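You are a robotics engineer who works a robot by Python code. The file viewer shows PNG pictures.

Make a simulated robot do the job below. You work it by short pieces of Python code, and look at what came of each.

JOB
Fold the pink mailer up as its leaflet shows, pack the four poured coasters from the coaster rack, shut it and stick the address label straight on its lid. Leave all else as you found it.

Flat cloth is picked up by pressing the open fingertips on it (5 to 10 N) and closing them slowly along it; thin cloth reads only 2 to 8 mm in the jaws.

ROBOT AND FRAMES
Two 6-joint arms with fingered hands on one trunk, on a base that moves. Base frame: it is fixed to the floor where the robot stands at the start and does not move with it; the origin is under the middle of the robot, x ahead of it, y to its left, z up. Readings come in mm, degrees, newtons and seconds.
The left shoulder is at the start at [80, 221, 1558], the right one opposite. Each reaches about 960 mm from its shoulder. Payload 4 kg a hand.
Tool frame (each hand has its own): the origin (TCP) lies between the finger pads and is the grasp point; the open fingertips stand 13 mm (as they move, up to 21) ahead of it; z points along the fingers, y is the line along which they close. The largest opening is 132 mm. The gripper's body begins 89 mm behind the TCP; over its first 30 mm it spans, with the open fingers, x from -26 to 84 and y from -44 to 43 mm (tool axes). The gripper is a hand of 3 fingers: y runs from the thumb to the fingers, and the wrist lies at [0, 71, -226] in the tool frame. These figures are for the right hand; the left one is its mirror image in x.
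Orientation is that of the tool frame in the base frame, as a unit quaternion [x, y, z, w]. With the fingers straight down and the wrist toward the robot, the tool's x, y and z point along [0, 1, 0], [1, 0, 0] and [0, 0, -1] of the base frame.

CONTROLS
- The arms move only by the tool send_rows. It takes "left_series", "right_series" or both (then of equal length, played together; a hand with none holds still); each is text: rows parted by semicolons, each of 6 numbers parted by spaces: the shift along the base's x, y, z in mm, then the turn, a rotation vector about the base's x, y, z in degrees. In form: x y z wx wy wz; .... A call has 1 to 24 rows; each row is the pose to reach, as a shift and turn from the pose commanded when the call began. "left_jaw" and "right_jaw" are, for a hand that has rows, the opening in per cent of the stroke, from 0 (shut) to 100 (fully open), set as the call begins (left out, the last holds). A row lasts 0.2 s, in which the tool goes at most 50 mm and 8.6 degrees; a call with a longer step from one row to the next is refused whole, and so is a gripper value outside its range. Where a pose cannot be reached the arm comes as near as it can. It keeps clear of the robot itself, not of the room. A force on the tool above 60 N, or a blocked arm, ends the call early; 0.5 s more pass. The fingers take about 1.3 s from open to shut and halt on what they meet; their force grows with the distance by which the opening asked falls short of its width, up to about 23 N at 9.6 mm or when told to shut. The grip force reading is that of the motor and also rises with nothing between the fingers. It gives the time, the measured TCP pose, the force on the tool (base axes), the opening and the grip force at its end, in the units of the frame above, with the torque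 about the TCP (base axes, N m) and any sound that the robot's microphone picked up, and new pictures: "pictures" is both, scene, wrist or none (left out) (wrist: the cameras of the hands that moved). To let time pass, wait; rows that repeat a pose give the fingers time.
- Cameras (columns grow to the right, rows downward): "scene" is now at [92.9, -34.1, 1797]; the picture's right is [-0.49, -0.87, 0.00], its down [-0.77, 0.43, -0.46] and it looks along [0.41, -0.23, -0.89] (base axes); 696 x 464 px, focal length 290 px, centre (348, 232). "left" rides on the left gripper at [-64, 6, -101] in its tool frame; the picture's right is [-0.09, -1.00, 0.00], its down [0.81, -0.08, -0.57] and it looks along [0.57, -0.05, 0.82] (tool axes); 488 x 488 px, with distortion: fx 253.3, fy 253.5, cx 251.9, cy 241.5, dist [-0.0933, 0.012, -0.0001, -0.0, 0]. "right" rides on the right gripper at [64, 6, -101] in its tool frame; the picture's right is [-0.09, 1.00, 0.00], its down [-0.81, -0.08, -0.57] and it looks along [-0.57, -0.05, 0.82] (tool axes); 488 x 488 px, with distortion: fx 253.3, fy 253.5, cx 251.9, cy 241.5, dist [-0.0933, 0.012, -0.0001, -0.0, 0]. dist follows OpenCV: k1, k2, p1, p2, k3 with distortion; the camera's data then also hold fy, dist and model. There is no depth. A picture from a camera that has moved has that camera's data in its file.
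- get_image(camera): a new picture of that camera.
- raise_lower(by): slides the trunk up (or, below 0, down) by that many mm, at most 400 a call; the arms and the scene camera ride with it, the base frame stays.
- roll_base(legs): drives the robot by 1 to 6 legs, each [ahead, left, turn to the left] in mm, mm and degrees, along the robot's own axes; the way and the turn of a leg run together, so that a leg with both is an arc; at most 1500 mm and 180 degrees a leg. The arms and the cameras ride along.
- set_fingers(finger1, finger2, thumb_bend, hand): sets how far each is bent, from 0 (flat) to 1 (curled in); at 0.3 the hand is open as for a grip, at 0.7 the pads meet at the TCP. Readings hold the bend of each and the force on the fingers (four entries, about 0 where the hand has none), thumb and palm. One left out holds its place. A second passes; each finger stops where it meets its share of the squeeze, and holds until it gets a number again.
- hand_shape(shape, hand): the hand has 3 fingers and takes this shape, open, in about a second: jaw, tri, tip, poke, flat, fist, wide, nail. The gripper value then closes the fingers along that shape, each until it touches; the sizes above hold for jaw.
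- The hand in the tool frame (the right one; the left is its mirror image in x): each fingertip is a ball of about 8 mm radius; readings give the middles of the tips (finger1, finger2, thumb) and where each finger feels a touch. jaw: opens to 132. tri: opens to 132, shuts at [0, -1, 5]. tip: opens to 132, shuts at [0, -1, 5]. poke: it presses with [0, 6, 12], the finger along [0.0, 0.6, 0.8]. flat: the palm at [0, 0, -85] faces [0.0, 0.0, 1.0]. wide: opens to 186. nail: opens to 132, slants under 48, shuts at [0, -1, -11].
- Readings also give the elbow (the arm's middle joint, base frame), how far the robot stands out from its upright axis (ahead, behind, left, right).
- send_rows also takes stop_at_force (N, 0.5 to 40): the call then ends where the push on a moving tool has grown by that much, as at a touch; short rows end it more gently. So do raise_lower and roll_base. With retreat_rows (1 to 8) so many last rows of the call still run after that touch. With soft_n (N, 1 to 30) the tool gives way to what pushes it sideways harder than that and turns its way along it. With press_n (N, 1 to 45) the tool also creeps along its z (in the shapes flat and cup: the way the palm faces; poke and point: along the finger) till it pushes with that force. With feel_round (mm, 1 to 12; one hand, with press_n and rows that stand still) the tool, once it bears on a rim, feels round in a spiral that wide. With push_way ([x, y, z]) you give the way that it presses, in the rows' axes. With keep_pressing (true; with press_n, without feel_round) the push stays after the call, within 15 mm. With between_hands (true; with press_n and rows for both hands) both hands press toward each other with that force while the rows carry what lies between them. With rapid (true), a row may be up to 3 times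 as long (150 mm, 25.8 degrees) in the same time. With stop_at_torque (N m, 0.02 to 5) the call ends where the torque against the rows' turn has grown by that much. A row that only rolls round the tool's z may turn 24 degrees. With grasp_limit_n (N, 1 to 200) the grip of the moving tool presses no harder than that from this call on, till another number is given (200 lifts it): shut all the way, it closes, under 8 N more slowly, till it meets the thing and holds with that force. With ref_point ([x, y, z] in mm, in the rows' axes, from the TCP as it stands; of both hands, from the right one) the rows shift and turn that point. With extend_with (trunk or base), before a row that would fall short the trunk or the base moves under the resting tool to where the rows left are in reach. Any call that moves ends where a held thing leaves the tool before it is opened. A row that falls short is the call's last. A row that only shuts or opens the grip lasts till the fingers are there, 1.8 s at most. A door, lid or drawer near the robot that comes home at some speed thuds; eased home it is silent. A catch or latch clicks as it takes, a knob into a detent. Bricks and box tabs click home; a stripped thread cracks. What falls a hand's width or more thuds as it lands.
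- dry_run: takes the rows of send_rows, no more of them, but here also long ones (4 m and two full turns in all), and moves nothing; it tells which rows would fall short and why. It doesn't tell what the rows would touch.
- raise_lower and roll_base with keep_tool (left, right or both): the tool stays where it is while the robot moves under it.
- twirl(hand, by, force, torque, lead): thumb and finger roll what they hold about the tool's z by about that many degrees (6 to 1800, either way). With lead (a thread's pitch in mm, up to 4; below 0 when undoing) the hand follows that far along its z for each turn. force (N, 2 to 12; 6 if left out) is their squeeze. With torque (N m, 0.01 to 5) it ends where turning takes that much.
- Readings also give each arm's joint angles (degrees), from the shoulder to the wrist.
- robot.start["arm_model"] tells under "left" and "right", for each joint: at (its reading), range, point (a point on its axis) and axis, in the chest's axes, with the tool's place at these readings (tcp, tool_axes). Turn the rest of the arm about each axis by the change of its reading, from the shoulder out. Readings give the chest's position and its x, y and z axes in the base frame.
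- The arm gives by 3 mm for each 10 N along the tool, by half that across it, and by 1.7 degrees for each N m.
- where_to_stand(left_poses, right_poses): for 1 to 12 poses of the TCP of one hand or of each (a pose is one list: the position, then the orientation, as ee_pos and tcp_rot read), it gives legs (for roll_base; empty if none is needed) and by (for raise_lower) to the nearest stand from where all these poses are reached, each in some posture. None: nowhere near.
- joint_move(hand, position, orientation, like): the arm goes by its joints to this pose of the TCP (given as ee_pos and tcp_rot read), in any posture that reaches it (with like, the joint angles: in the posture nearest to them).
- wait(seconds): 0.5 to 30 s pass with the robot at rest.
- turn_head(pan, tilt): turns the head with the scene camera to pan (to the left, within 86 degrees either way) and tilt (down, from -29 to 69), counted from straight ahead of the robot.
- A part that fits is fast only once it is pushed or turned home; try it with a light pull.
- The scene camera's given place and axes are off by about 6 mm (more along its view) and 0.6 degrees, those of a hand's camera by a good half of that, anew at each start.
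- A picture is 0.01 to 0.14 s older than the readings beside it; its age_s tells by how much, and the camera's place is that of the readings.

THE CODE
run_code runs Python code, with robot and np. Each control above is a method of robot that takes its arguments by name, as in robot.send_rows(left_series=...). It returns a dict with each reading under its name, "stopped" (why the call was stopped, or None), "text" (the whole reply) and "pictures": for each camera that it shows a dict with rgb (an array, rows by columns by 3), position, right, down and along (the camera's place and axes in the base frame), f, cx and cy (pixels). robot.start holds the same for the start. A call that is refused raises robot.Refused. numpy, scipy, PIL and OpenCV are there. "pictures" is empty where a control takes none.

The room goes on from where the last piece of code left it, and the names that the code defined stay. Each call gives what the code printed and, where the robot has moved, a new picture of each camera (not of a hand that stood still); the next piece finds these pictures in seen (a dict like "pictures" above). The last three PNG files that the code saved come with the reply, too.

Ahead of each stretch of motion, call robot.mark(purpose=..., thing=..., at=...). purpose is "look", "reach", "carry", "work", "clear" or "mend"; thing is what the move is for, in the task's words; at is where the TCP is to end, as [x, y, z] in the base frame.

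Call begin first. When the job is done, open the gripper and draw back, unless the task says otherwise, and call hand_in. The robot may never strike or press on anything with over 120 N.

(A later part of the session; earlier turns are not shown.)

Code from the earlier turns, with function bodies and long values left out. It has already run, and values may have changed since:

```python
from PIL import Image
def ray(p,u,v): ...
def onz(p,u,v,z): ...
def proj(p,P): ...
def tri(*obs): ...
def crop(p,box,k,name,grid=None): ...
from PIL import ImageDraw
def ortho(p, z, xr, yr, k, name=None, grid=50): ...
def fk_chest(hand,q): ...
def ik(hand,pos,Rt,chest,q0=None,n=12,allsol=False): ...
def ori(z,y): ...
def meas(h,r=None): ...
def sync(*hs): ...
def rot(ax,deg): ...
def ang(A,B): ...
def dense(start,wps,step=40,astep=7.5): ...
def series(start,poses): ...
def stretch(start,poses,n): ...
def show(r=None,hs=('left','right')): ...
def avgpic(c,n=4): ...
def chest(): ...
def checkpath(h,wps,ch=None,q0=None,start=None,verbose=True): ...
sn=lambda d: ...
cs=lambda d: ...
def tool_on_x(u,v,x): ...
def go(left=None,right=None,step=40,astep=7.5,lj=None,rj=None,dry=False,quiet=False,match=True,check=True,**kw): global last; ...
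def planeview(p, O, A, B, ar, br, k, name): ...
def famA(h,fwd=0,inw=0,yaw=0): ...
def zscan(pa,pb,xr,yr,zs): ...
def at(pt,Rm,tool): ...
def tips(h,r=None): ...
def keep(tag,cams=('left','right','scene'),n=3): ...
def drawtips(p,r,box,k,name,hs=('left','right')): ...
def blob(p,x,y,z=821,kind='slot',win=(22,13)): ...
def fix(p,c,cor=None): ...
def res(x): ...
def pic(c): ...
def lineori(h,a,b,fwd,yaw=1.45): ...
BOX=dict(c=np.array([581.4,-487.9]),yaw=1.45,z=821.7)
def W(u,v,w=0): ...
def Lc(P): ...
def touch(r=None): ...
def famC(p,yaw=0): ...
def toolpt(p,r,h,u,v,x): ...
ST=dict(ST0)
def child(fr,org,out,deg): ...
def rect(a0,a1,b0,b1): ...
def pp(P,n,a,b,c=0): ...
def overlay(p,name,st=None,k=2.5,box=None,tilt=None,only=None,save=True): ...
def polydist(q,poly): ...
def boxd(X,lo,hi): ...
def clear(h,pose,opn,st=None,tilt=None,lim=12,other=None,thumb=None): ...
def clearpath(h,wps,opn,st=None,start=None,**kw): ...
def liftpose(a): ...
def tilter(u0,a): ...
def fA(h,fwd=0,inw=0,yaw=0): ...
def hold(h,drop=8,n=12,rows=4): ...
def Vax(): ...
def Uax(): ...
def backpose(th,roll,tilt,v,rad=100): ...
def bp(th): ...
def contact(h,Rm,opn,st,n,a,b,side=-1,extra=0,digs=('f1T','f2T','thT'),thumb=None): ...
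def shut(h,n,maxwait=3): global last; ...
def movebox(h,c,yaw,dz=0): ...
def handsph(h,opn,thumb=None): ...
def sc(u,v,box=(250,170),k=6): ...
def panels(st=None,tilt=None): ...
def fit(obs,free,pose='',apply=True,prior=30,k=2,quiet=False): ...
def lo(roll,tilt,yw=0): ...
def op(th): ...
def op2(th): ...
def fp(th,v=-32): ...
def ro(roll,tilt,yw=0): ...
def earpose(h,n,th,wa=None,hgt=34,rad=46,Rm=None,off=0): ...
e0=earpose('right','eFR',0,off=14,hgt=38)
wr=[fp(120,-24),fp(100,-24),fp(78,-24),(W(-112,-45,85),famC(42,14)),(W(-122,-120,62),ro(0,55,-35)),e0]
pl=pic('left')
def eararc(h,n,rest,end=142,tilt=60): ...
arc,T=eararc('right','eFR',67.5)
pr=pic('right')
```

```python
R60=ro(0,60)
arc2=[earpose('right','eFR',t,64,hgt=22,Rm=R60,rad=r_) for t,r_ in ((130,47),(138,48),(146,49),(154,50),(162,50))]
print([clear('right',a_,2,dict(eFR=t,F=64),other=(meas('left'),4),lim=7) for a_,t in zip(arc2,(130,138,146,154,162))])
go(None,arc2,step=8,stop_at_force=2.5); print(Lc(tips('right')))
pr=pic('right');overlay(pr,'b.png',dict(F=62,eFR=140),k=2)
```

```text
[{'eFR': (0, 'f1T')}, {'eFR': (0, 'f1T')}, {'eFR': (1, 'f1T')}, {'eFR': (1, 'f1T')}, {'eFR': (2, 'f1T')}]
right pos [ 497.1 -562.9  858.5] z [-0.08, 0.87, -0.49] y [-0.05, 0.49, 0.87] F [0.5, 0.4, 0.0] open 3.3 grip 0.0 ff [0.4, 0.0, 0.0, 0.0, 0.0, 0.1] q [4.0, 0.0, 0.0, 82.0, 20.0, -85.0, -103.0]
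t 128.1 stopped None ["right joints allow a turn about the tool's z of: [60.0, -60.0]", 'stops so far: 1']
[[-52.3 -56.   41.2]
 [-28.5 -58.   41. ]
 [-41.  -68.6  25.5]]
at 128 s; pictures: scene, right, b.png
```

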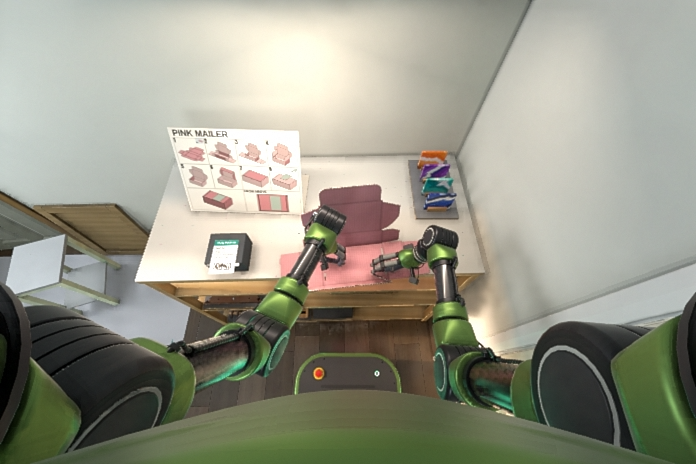

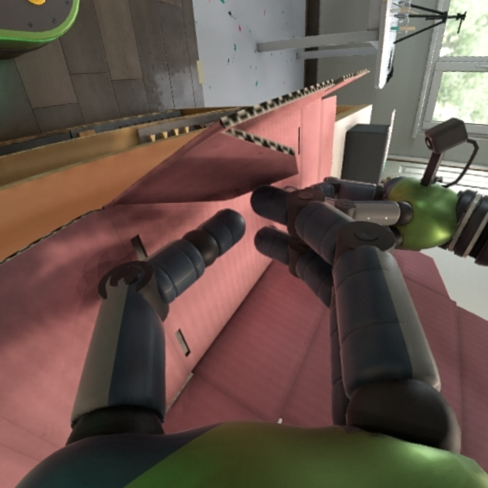

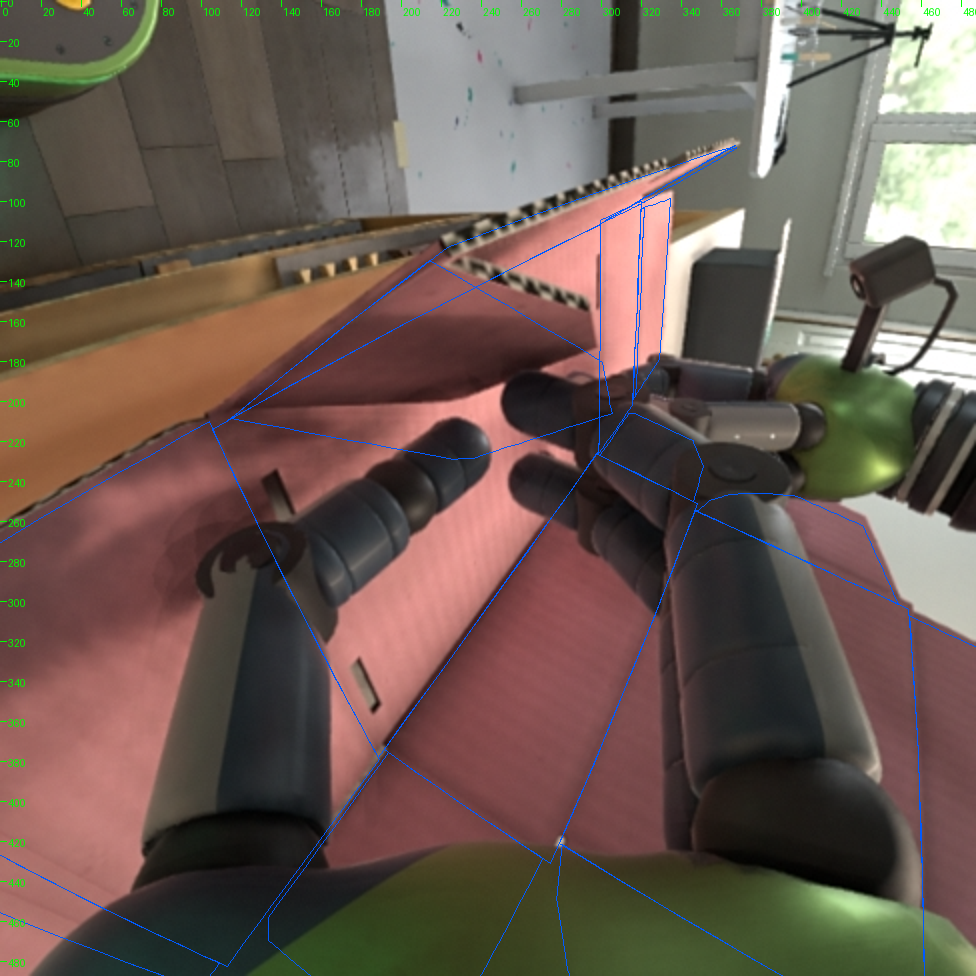

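```python
fit([(pr,'eFR',38,63,590,305),(pr,'eFR',62,50,597,347),(pr,'eFR',0,65,440,262),(pr,'F',68,104,728,150)],['F','eFR'],apply=False)
last=robot.wait(seconds=2.5); print(last['right_finger forces'])
b0=earpose('right','eBR',0,72.5,hgt=42,Rm=R60,off=14)
wr=[earpose('right','eFR',135,64,hgt=22,Rm=R60),earpose('right','eFR',105,66,hgt=24,Rm=R60),(W(-15,-150,42),R60),(W(20,-195,42),R60),(W(85,-198,38),R60),b0]
clearpath('right',wr[2:],2,dict(eFR=80),start=wr[1]);checkpath('right',wr)
robot.mark(purpose='reach',thing='pink mailer back right ear',at=list(b0[0]))
go(None,wr[:4],step=30,quiet=True);ST.update(eFR=90)
pr=pic('right');overlay(pr,'b.png',k=2);pl=pic('left');overlay(pl,'a.png',k=2)
```

```text
{'F': 62.3, 'eFR': 155.3} {'c': [529.8, -491.8], 'yaw': 6.4, 'z': 822.5, 'pitch': 0, 'roll': -0.0, 'dz': 0} res [1.8 1.9 4.5 4.2]
[1.0, 0.1, 0.0, 0.0, 0.1, 0.1]
right clear {'eFR': (-10, 'f12', 0), 'eBR': (-2, 'f12', 20), 'table': (11, 'th2', 23)} of 24
right worst 0.1 end q [  10.   44.    0.   12.   22.  -64. -118.] min [   7.    2.    0.   12.   18.  -88. -118.] max [  18.   44.    0.   80.   22.  -64. -106.]
at 133 s; pictures: scene, right, b.png, a.png
```

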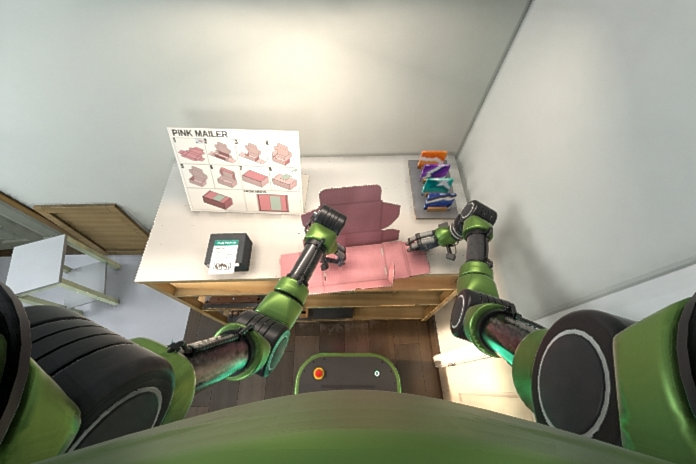

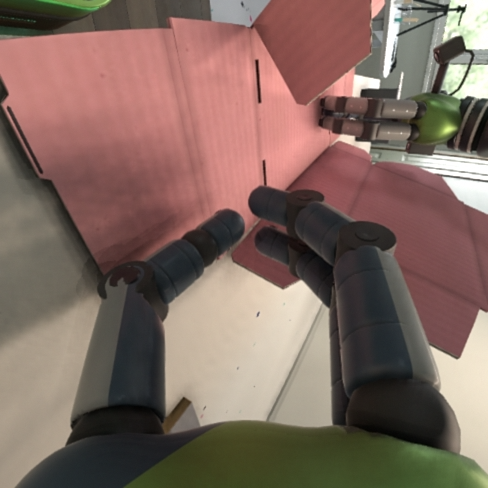

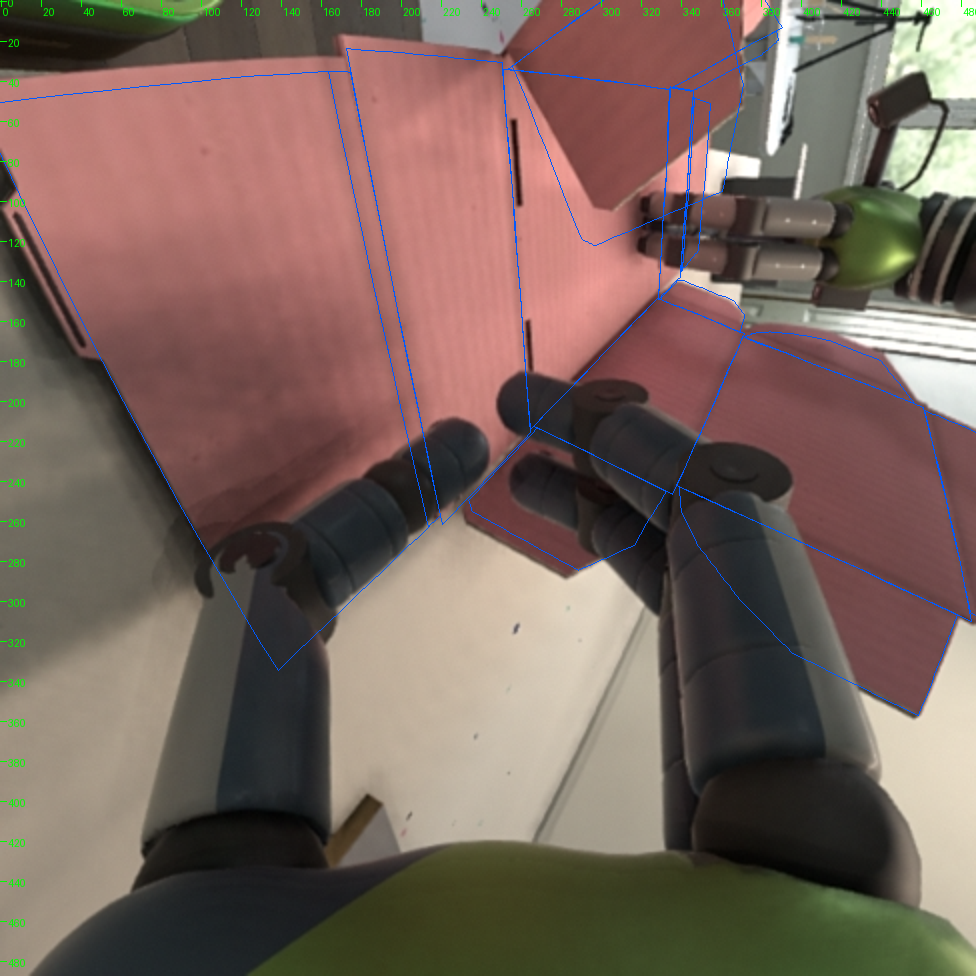

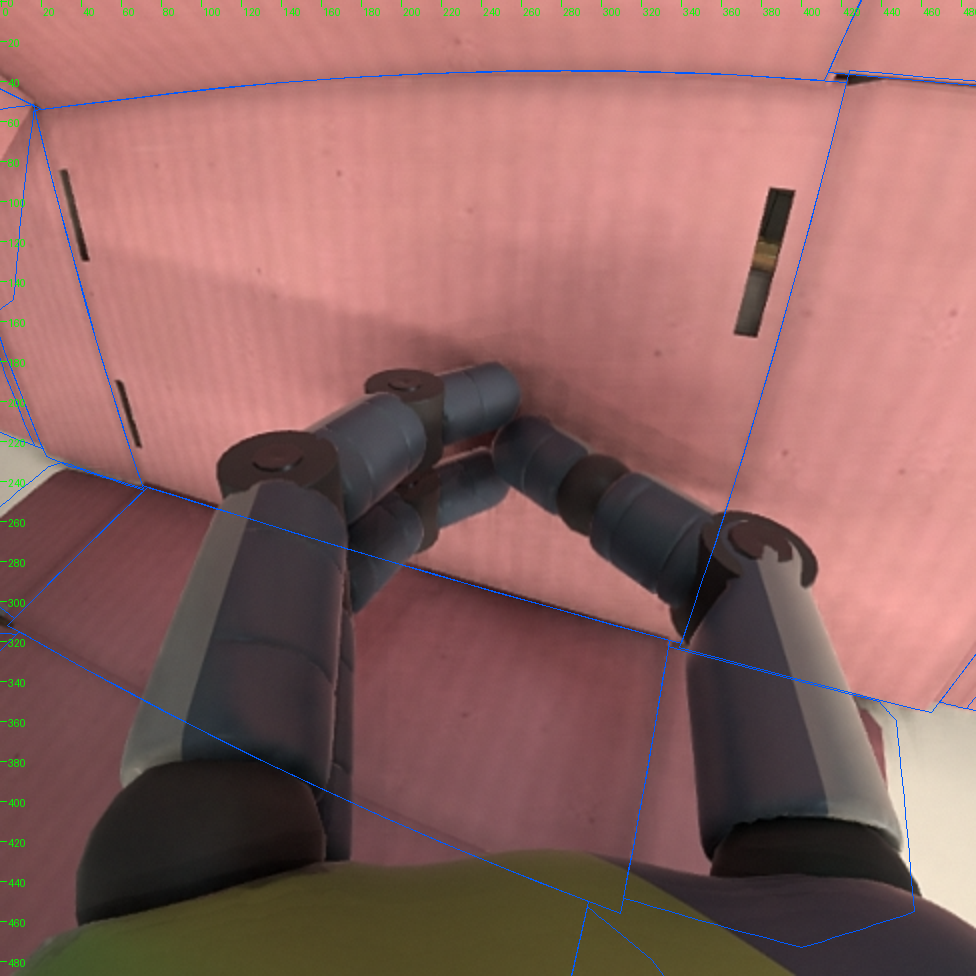

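```python
fit([(pr,'eFR',62,6,612,210),(pr,'eFR',58,2,595,207),(pr,'eFR',62,50,740,110),(pr,'base',-49,-102,514,120),(pr,'base',-22,-102,519,206),(pr,'base',20,-102,527,320),(pr,'oR',69.5,-68,338,35),(pr,'eBR',62,50,567,577),(pr,'wR',58,101,918,717),(pl,'base',-22,102,746,335),(pl,'base',-49,102,781,189)],['F','eFR','B','lid'],pose='x y yaw')
ps=avgpic('scene');overlay(ps,'c.png',k=6,box=(250,170,450,320));overlay(pr,'b.png',k=2)
```

```text
{'F': 54.1, 'eFR': 76.5, 'B': 65.2, 'lid': 14.5} {'c': [529.0, -493.4], 'yaw': 5.6, 'z': 822.5, 'pitch': 0, 'roll': -0.0, 'dz': 0} res [2.4 2.2 2.8 0.7 0.3 0.2 2.9 1.6 0.2 1.3 0.7]
at 133 s; pictures: c.png, b.png
```

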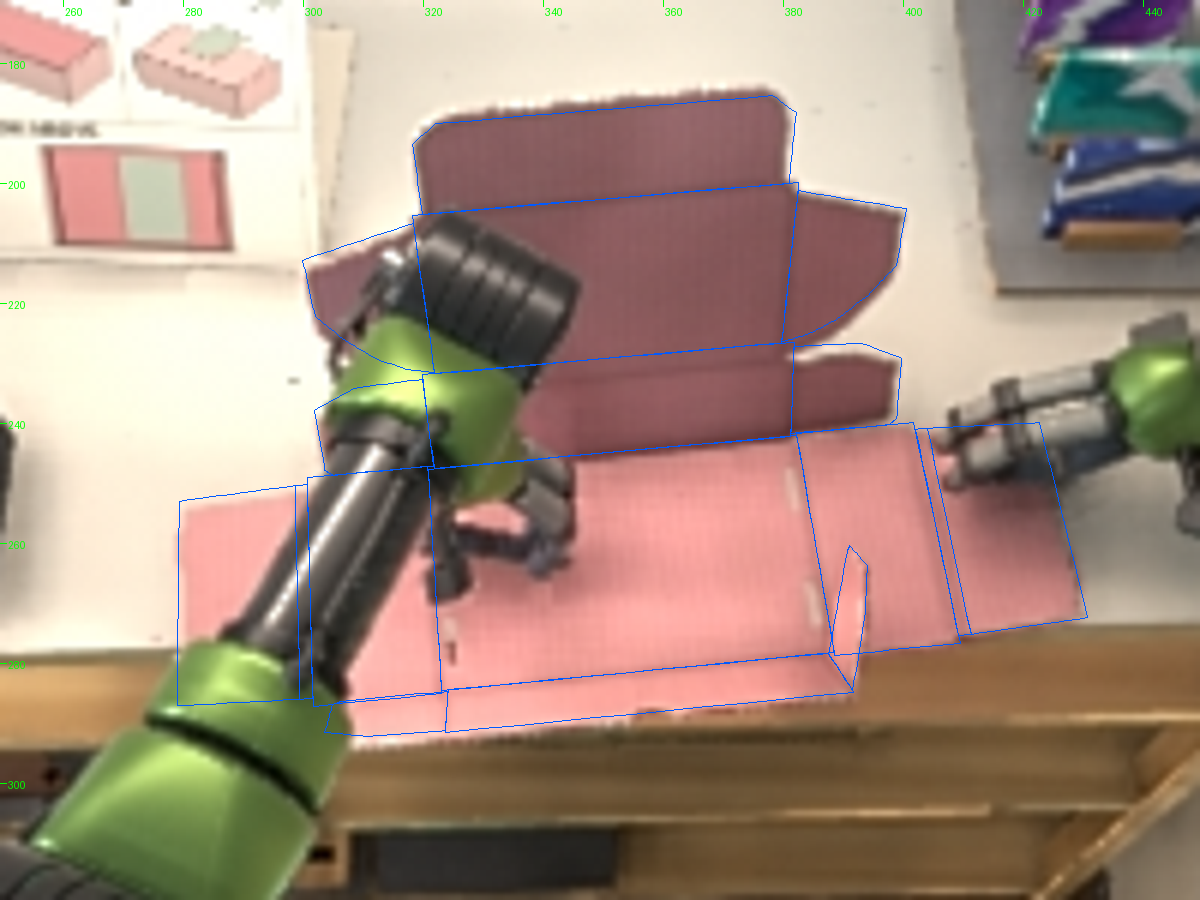

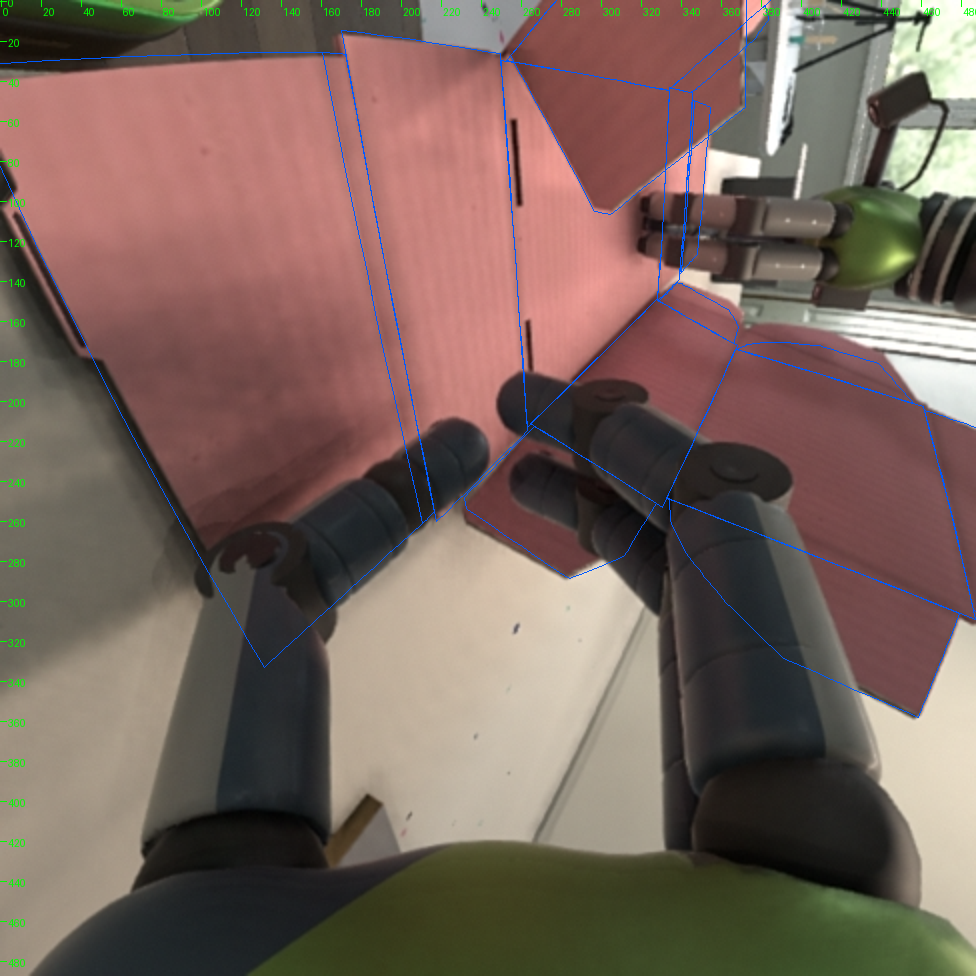

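```python
import glob
fs=sorted(glob.glob('pics/*_scene.png'));print(len(fs),fs[-12:])
print(open(fs[-1].replace('.png','.json')).read()[:700])
ims=[Image.open(f).crop((330,175,420,305)).resize((360,520),Image.BICUBIC) for f in fs[-8:]]
im=Image.new('RGB',(1440,1040))
for i,a in enumerate(ims):
    ImageDraw.Draw(a).text((5,5),fs[-8+i],fill=(0,0,255))
    for y in range(0,520,40): ImageDraw.Draw(a).line([0,y,360,y],fill=(0,200,255))
    im.paste(a,(i%4*360,i//4*520))
im.save('a.png')
```

```text
77 ['pics/237_scene.png', 'pics/242_scene.png', 'pics/247_scene.png', 'pics/252_scene.png', 'pics/259_scene.png', 'pics/263_scene.png', 'pics/267_scene.png', 'pics/273_scene.png', 'pics/274_scene.png', 'pics/275_scene.png', 'pics/276_scene.png', 'pics/277_scene.png']
{"position": [160.4, -473.0, 1734.2], "right": [-0.0032, -1.0, -0.0004], "down": [-0.8827, 0.0031, -0.47], "along": [0.47, -0.0011, -0.8827], "f": 290.1, "cx": 348.0, "cy": 232.0, "age_s": 0.029}
at 133 s; pictures: a.png
```

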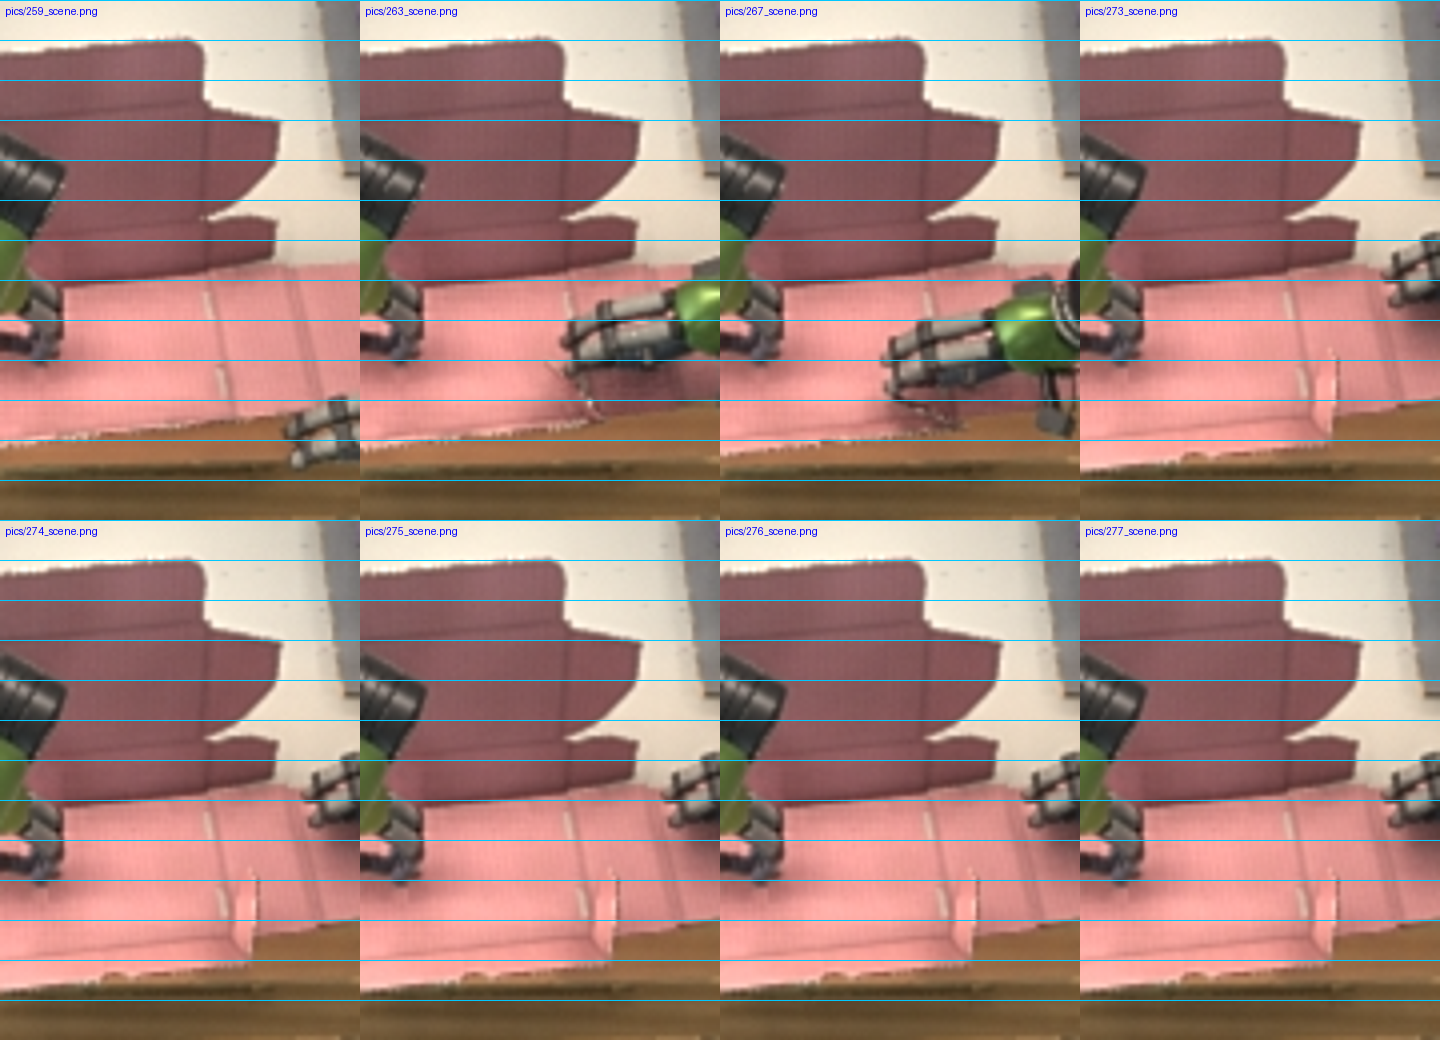

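```python
ST.update(B=73,lid=2,F=54,eFR=76)
def eararcB(h,rest=73,end=165):
    T=[0,15,30,45,60,75,90,105,120,135,150,end];f=ro if h=='right' else lo;sg=1
    return [earpose(h,'eB'+h[0].upper(),t,rest+np.interp(t,[0,15,45,90,135],[4,10,8,0,-3]),hgt=np.interp(t,[0,45,90,135],[42,35,25,24]),rad=np.interp(t,[90,150],[46,50]),Rm=f(0,60,np.interp(t,[0,45,120],[-7,-5,0]))) for t in T],T
arc,T=eararcB('right')
b0=earpose('right','eBR',0,73,hgt=45,Rm=ro(0,60,-7),off=14)
wr=[(W(80,-200,38),ro(0,60,-7)),(b0[0]-Vax()*35,b0[1]),b0]
clearpath('right',wr,2);checkpath('right',wr+arc)
for a_,t in zip(arc,T): print(t,Lc(a_[0]),clear('right',a_,2,{'eBR':t,'B':73+np.interp(t,[0,15,45,90,135],[4,10,8,0,-3])},other=(meas('left'),4),lim=9))
go(None,wr+arc,dry=True)
```

```text
right clear {'eBR': (8, 'f12', 13)} of 14
right worst 0.0 end q [   3.   14.    0.   64.   20.  -82. -102.] min [   3.   12.    0.   33.   19.  -85. -114.] max [  18.   33.    0.   68.   21.  -72. -102.]
0 [  97.8 -153.4   37.7] {'eBR': (-5, 'f12')}
15 [  81.3 -157.9   40.1] {'eBR': (-2, 'f12')}
30 [  67.5 -158.4   39.5] {'eBR': (-1, 'f12')}
45 [  53.7 -154.5   39.4] {'eBR': (-2, 'f1T')}
60 [  42.3 -146.1   39.2] {'eBR': (-3, 'f1T')}
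75 [  33.9 -134.    39.5] {'eBR': (-3, 'f1T')}
90 [  29.5 -119.4   39.4] {'eBR': (-3, 'f1T')}
105 [  27.2 -109.1   40.6] {'eBR': (-2, 'f2T')}
120 [ 26.8 -98.3  41.3] {'eBR': (-1, 'f2T')}
135 [ 29.  -86.6  41.1] {'eBR': (0, 'f2T')}
150 [ 33.7 -74.8  39.4] {'eBR': (1, 'f2T')}
165 [ 42.  -65.   36.4] {'eBR': (2, 'f2T')}
every row is in reach
right fingertips at the last pose, as now bent (base frame): [[565.0, -546.0, 863.0], [589.0, -543.0, 863.0], [578.0, -555.0, 846.0]]
at 133 s; pictures: scene
```

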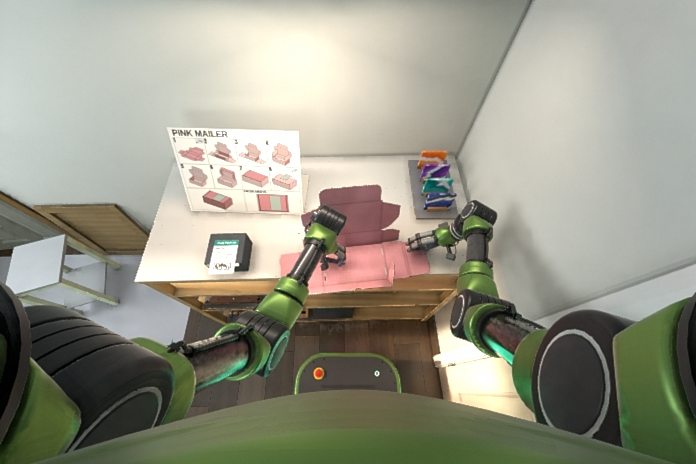

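```python
arc,T=eararcB('right',end=158)
robot.mark(purpose='reach',thing='pink mailer back right ear',at=list(b0[0]))
go(None,wr,step=30,quiet=True)
robot.mark(purpose='work',thing='pink mailer back right ear (fold in)',at=list(arc[-1][0]))
go(None,arc,step=20); 
pr=pic('right');overlay(pr,'a.png',dict(eBR=157,B=70),k=2)
robot.mark(purpose='clear',thing='pink mailer back right ear',at=list(W(10,-170,45)))
go(None,[arc[-3],arc[-5],arc[-7],(W(20,-160,42),R60),(W(5,-185,50),R60)],step=25)
ST.update(eBR=77)
pr=pic('right');overlay(pr,'b.png',k=2);ps=pic('scene');overlay(ps,'c.png',k=6,box=(250,170,450,320))
```

```text
right pos [ 573.8 -559.9  857.7] z [-0.07, 0.86, -0.5] y [-0.05, 0.5, 0.87] F [-0.4, -0.1, 0.5] open 2.8 grip 0.1 ff [0.0, 0.5, 0.0, 0.0, 0.1, 0.0] q [3.0, 13.0, 0.0, 66.0, 20.0, -82.0, -102.0]
t 137.0 stopped None ["right joints allow a turn about the tool's z of: [70.0, -60.0]", 'stops so far: 1']
right pos [ 553.  -677.   872.2] z [-0.09, 0.87, -0.49] y [-0.06, 0.49, 0.87] F [-0.5, 0.6, 0.3] open 3.7 grip 0.0 ff [0.1, 0.1, 0.0, 0.1, 0.0, 0.0] q [18.0, 13.0, 0.0, 68.0, 19.0, -89.0, -116.0]
t 139.1 stopped None ["right joints allow a turn about the tool's z of: [70.0, -50.0]", 'stops so far: 1']
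at 139 s; pictures: scene, right, a.png, b.png, c.png
```

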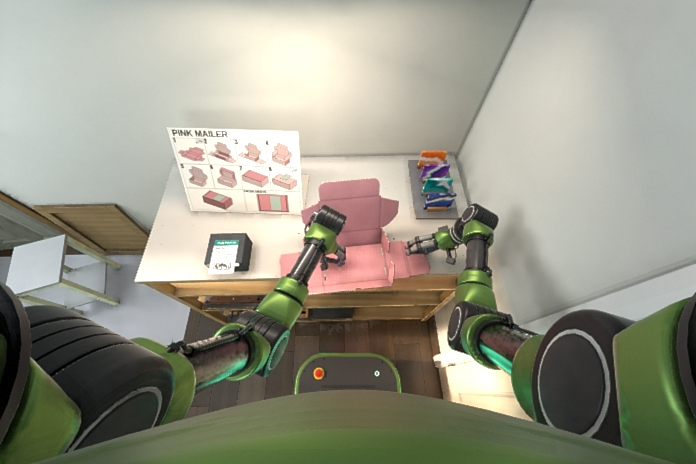

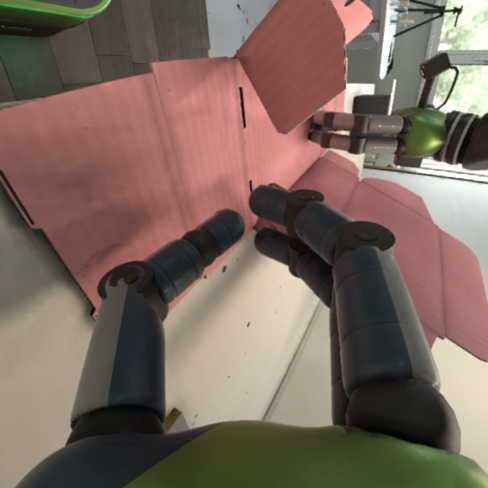

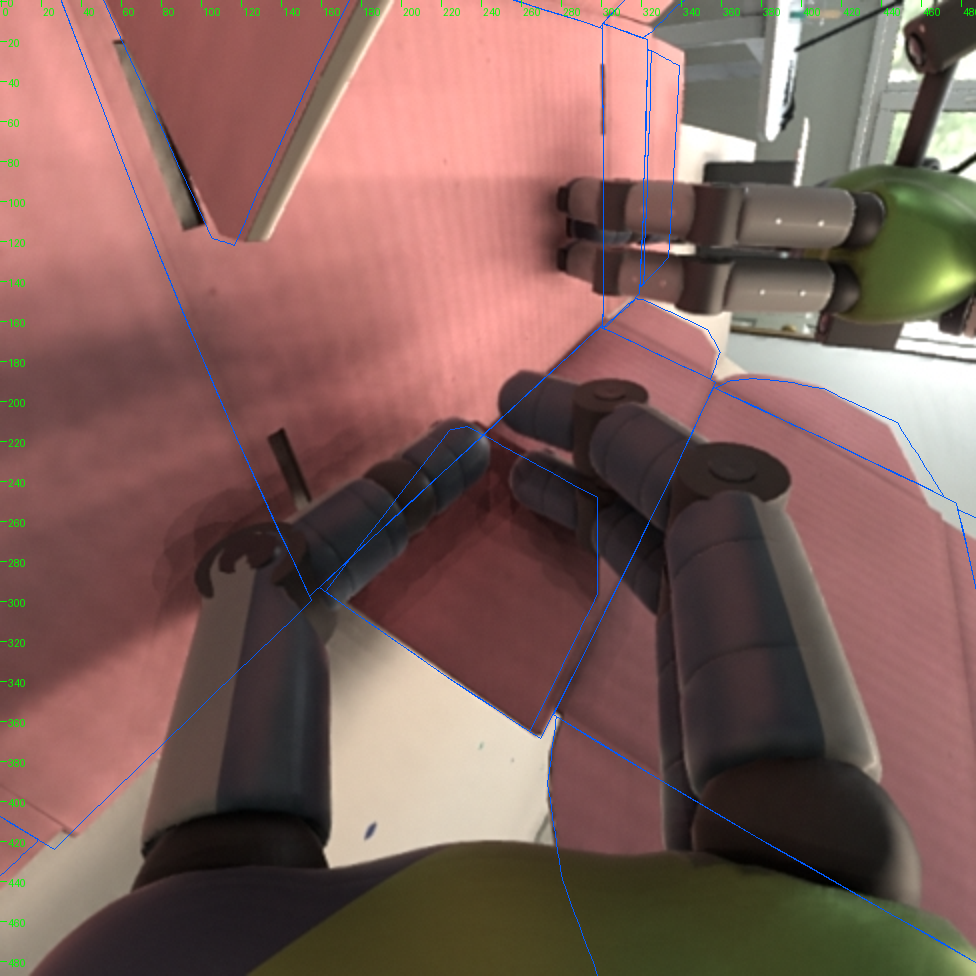

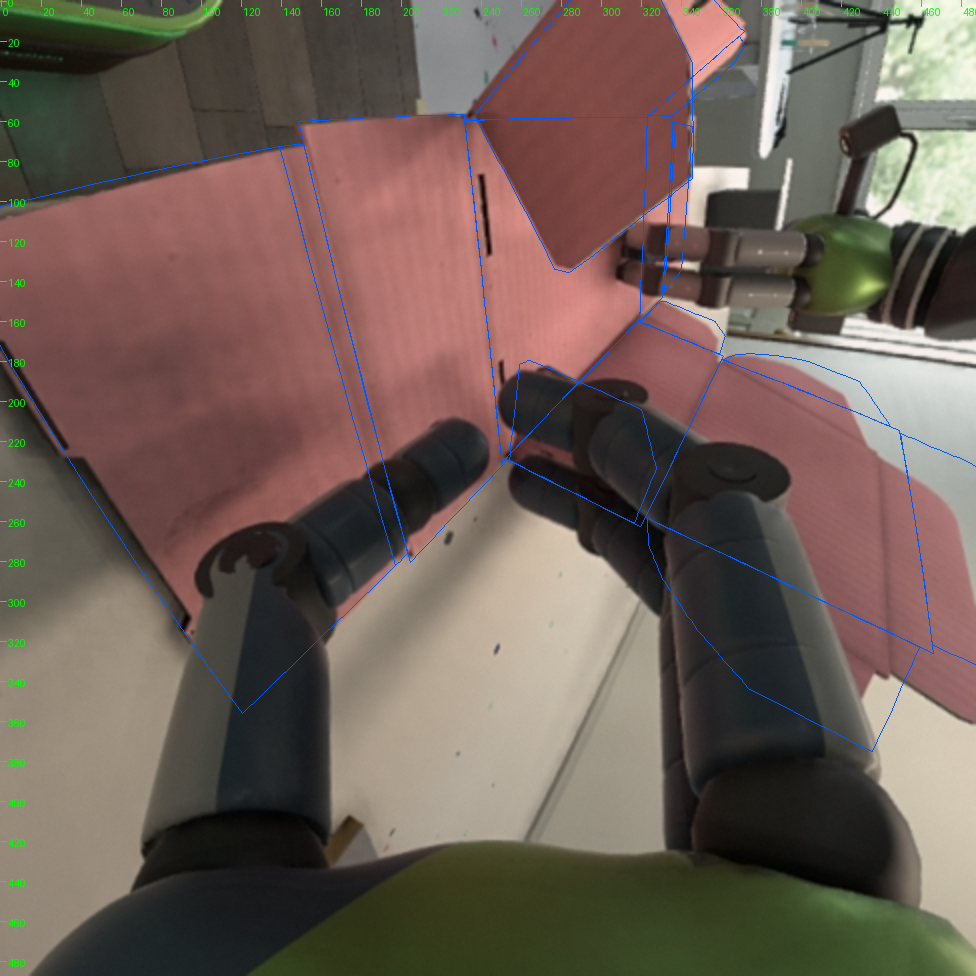

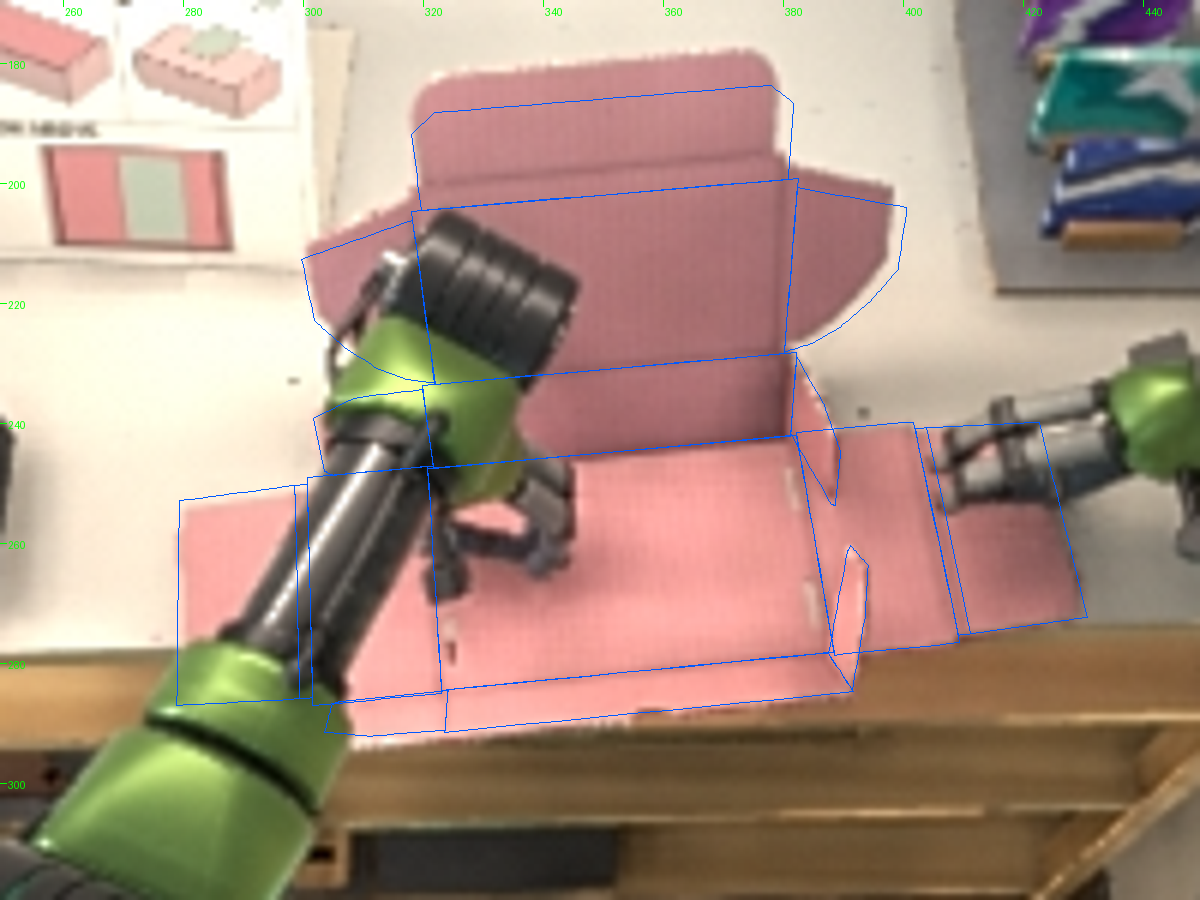

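```python
fit([(pr,'lid',127,-97,888,680),(pr,'lid',127,97,880,452),(pr,'wL',58,101,845,393),(pr,'B',68,104,720,362),(pr,'eFR',62,6,566,267),(pr,'eFR',62,50,692,176),(pr,'eFR',38,63,692,62),(pr,'base',-49,-102,481,176),(pr,'base',-22,-102,490,254),(pr,'oR',69.5,-68,298,124)],['F','eFR','B','lid'],pose='x y yaw')
def famB(h,back=0,inw=0,yaw=0):
    sg=1 if h=='right' else -1
    return rot([0,0,1],BOX['yaw']+yaw)@rot([1,0,0],sg*inw)@ori([-sn(back),0,-cs(back)],[-cs(back),0,sn(back)])
OP=82;TB=np.array([0,-49.5,4.5])
for back,inw,yaw in [(8,0,0),(8,8,-5),(4,10,-8),(0,10,-8)]:
    RB=famB('right',back,inw,yaw)
    for ut in (8,12,16):
        ps_=at(W(ut,-42,9),RB,TB)
        fa=[f for f in range(60,100) if clear('right',ps_,OP,dict(F=f),lim=50)['F'][0]>=0]
        print(back,inw,yaw,ut,'F free',fa[:1],fa[-1:],clear('right',ps_,OP,dict(F=85),other=(meas('left'),4),lim=15))
    print(ik('right',*ps_,chest(),q0=[0,10,0,70,-10,-80,-150]))
```

```text
{'F': 54.2, 'eFR': 74.7, 'B': 66.1, 'lid': 1.3} {'c': [527.0, -492.8], 'yaw': 6.3, 'z': 822.5, 'pitch': 0, 'roll': -0.0, 'dz': 0} res [2.3 1.7 2.7 1.  2.5 0.7 1.1 1.  1.  0.4]
8 0 0 8 F free [83] [99] {'base': (0, 'thT'), 'F': (2, 'f11'), 'table': (3, 'thT')}
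8 0 0 12 F free [87] [99] {'base': (0, 'thT'), 'F': (-2, 'f11'), 'table': (3, 'thT')}
8 0 0 16 F free [90] [99] {'base': (0, 'thT'), 'F': (-5, 'f21'), 'table': (3, 'thT')}
(np.float64(2.1298761483753165e-13), array([ -25. ,   -3.7,    0. ,   92.8,  -11.3,  -59.1, -158. ]))
8 8 -5 8 F free [84] [99] {'base': (0, 'thT'), 'F': (2, 'f21'), 'table': (3, 'thT')}
8 8 -5 12 F free [87] [99] {'base': (0, 'thT'), 'F': (-2, 'f21'), 'table': (3, 'thT')}
8 8 -5 16 F free [90] [99] {'base': (0, 'thT'), 'F': (-6, 'f21'), 'table': (3, 'thT')}
(np.float64(2.0596505558226186e-13), array([ -21. ,   -5.2,    0. ,   93.9,   -4.6,  -56.2, -156.5]))
4 10 -8 8 F free [83] [99] {'base': (0, 'thT'), 'F': (2, 'f10'), 'table': (3, 'thT')}
4 10 -8 12 F free [86] [99] {'base': (0, 'thT'), 'F': (-1, 'f21'), 'table': (3, 'thT')}
4 10 -8 16 F free [90] [99] {'base': (0, 'thT'), 'F': (-5, 'f21'), 'table': (3, 'thT')}
(np.float64(3.052610820092369e-13), array([ -21.9,   -7.8,    0. ,   95.2,   -7.8,  -51. , -150.2]))
0 10 -8 8 F free [83] [99] {'base': (0, 'thT'), 'F': (1, 'f20'), 'table': (2, 'thT')}
0 10 -8 12 F free [87] [99] {'base': (0, 'thT'), 'F': (-2, 'f20'), 'table': (2, 'thT')}
0 10 -8 16 F free [90] [99] {'base': (0, 'thT'), 'F': (-5, 'f10'), 'table': (2, 'thT')}
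(np.float64(4.96633401681961e-12), array([ -23.3,   -9.8,    0. ,   95.7,  -11.9,  -46.4, -146.2]))
at 139 s; pictures: none, as the robot has not moved
```

```python
ST.update(eBR=76)
RB=famB('right',4,8,-4)
wr=[(W(-15,-185,115),ro(0,42,20)),at(W(-28,-70,112),famB('right',4,14,-20),TB),at(W(-28,-44,70),RB,TB),at(W(-26,-42,30),RB,TB)]
w2=[at(W(-8,-42,20),RB,TB)+(12,),at(W(9,-42,16),RB,TB)+(10,)]
clearpath('right',wr,OP,other=(meas('left'),4));clearpath('right',wr[:1],4,other=(meas('left'),4));checkpath('right',wr+w2);go(None,wr+w2,dry=True)
```

```text
right clear {'iR': (6, 'thT', 0), 'table': (9, 'thT', 0), 'F': (8, 'f2T', 29)} of 32
right clear {} of 7
right worst 0.0 end q [ -22.   -9.    0.   97.   -7.  -53. -155.] min [ -24.  -17.    0.   74.  -11. -101. -155.] max [  16.   12.    0.  120.   14.  -53. -118.]
every row is in reach
right fingertips at the last pose, as now bent (base frame): [[483.0, -547.0, 838.0], [482.0, -524.0, 842.0], [503.0, -535.0, 840.0]]
at 139 s; pictures: scene
```

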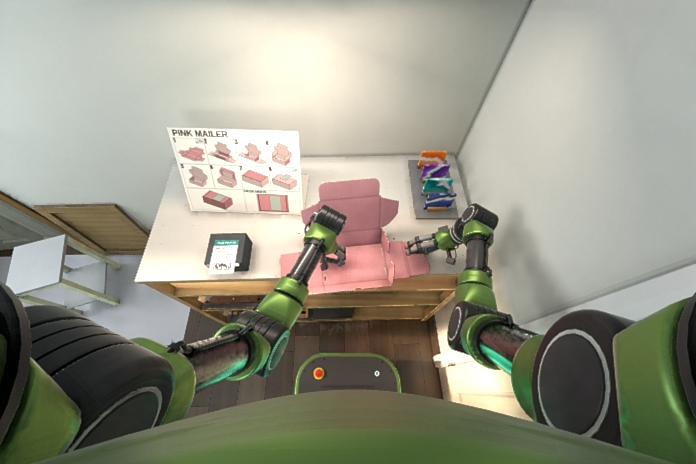

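```python
robot.mark(purpose='reach',thing='pink mailer floor and front wall (hold)',at=list(w2[-1][0]))
go(None,wr,rj=62,astep=8,quiet=True)
robot.mark(purpose='work',thing='pink mailer floor and front wall (hold)',at=list(w2[-1][0]))
go(None,w2); print(Lc(tips('right')))
hold('right',6,n=20,rows=5); print(Lc(tips('right')),last['right_fingertips']);touch();show(hs=['left'])
ST.update(F=84)
pr=pic('right');overlay(pr,'b.png',k=2);ps=pic('scene');overlay(ps,'c.png',k=6,box=(250,170,450,320))
```

```text
right pos [ 493.  -535.7  846.1] z [-0.08, 0.14, -0.99] y [-1.0, -0.05, 0.08] F [-0.6, -0.1, -0.2] open 81.2 grip 0.0 ff [0.0, 0.9, 0.0, 0.1, 0.0, 0.0] q [-22.0, -9.0, 0.0, 97.0, -6.0, -53.0, -155.0]
t 144.3 stopped None ["right joints allow a turn about the tool's z of: [110.0, -10.0]", 'stops so far: 1']
[[-88.6 -46.8  20.6]
 [-87.6 -23.3  24.5]
 [ 10.9 -41.7  16. ]]
right pos [ 494.2 -536.8  839.5] z [-0.05, 0.15, -0.99] y [-1.0, -0.05, 0.04] F [-6.2, -3.1, 19.8] open 80.4 grip 0.0 ff [0.5, 0.1, 0.0, 0.1, 19.7, 0.1] q [-22.0, -9.0, 0.0, 96.0, -8.0, -50.0, -154.0]
t 146.0 stopped None ["right joints allow a turn about the tool's z of: [90.0, -10.0]", 'stops so far: 1']
[[-87.  -47.9  10.8]
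 [-84.2 -23.9  15. ]
 [ 11.  -42.5  12.2]] [[11.9, 48.7, 6.4], [-12.5, 47.6, 5.8], [-0.2, -48.6, 3.0]]
['left_touch: [-, [16.0, 7.0, 13.3], [5.0, -0.7, 11.7]]', 'right_touch: [[12.1, 47.8, -48.0], -, [5.1, -53.3, 13.7]]']
left pos [ 531.4 -433.8  833.4] z [-0.05, -0.35, -0.94] y [0.07, -0.94, 0.35] F [5.9, 2.2, 19.7] open 2.7 grip 0.0 ff [0.1, 9.3, 0.0, 0.0, 11.5, 0.1] q [-22.0, 10.0, 0.0, 76.0, -16.0, -98.0, -66.0]
t 146.0 stopped None ["right joints allow a turn about the tool's z of: [90.0, -10.0]", 'stops so far: 1']
at 146 s; pictures: scene, right, b.png, c.png
```

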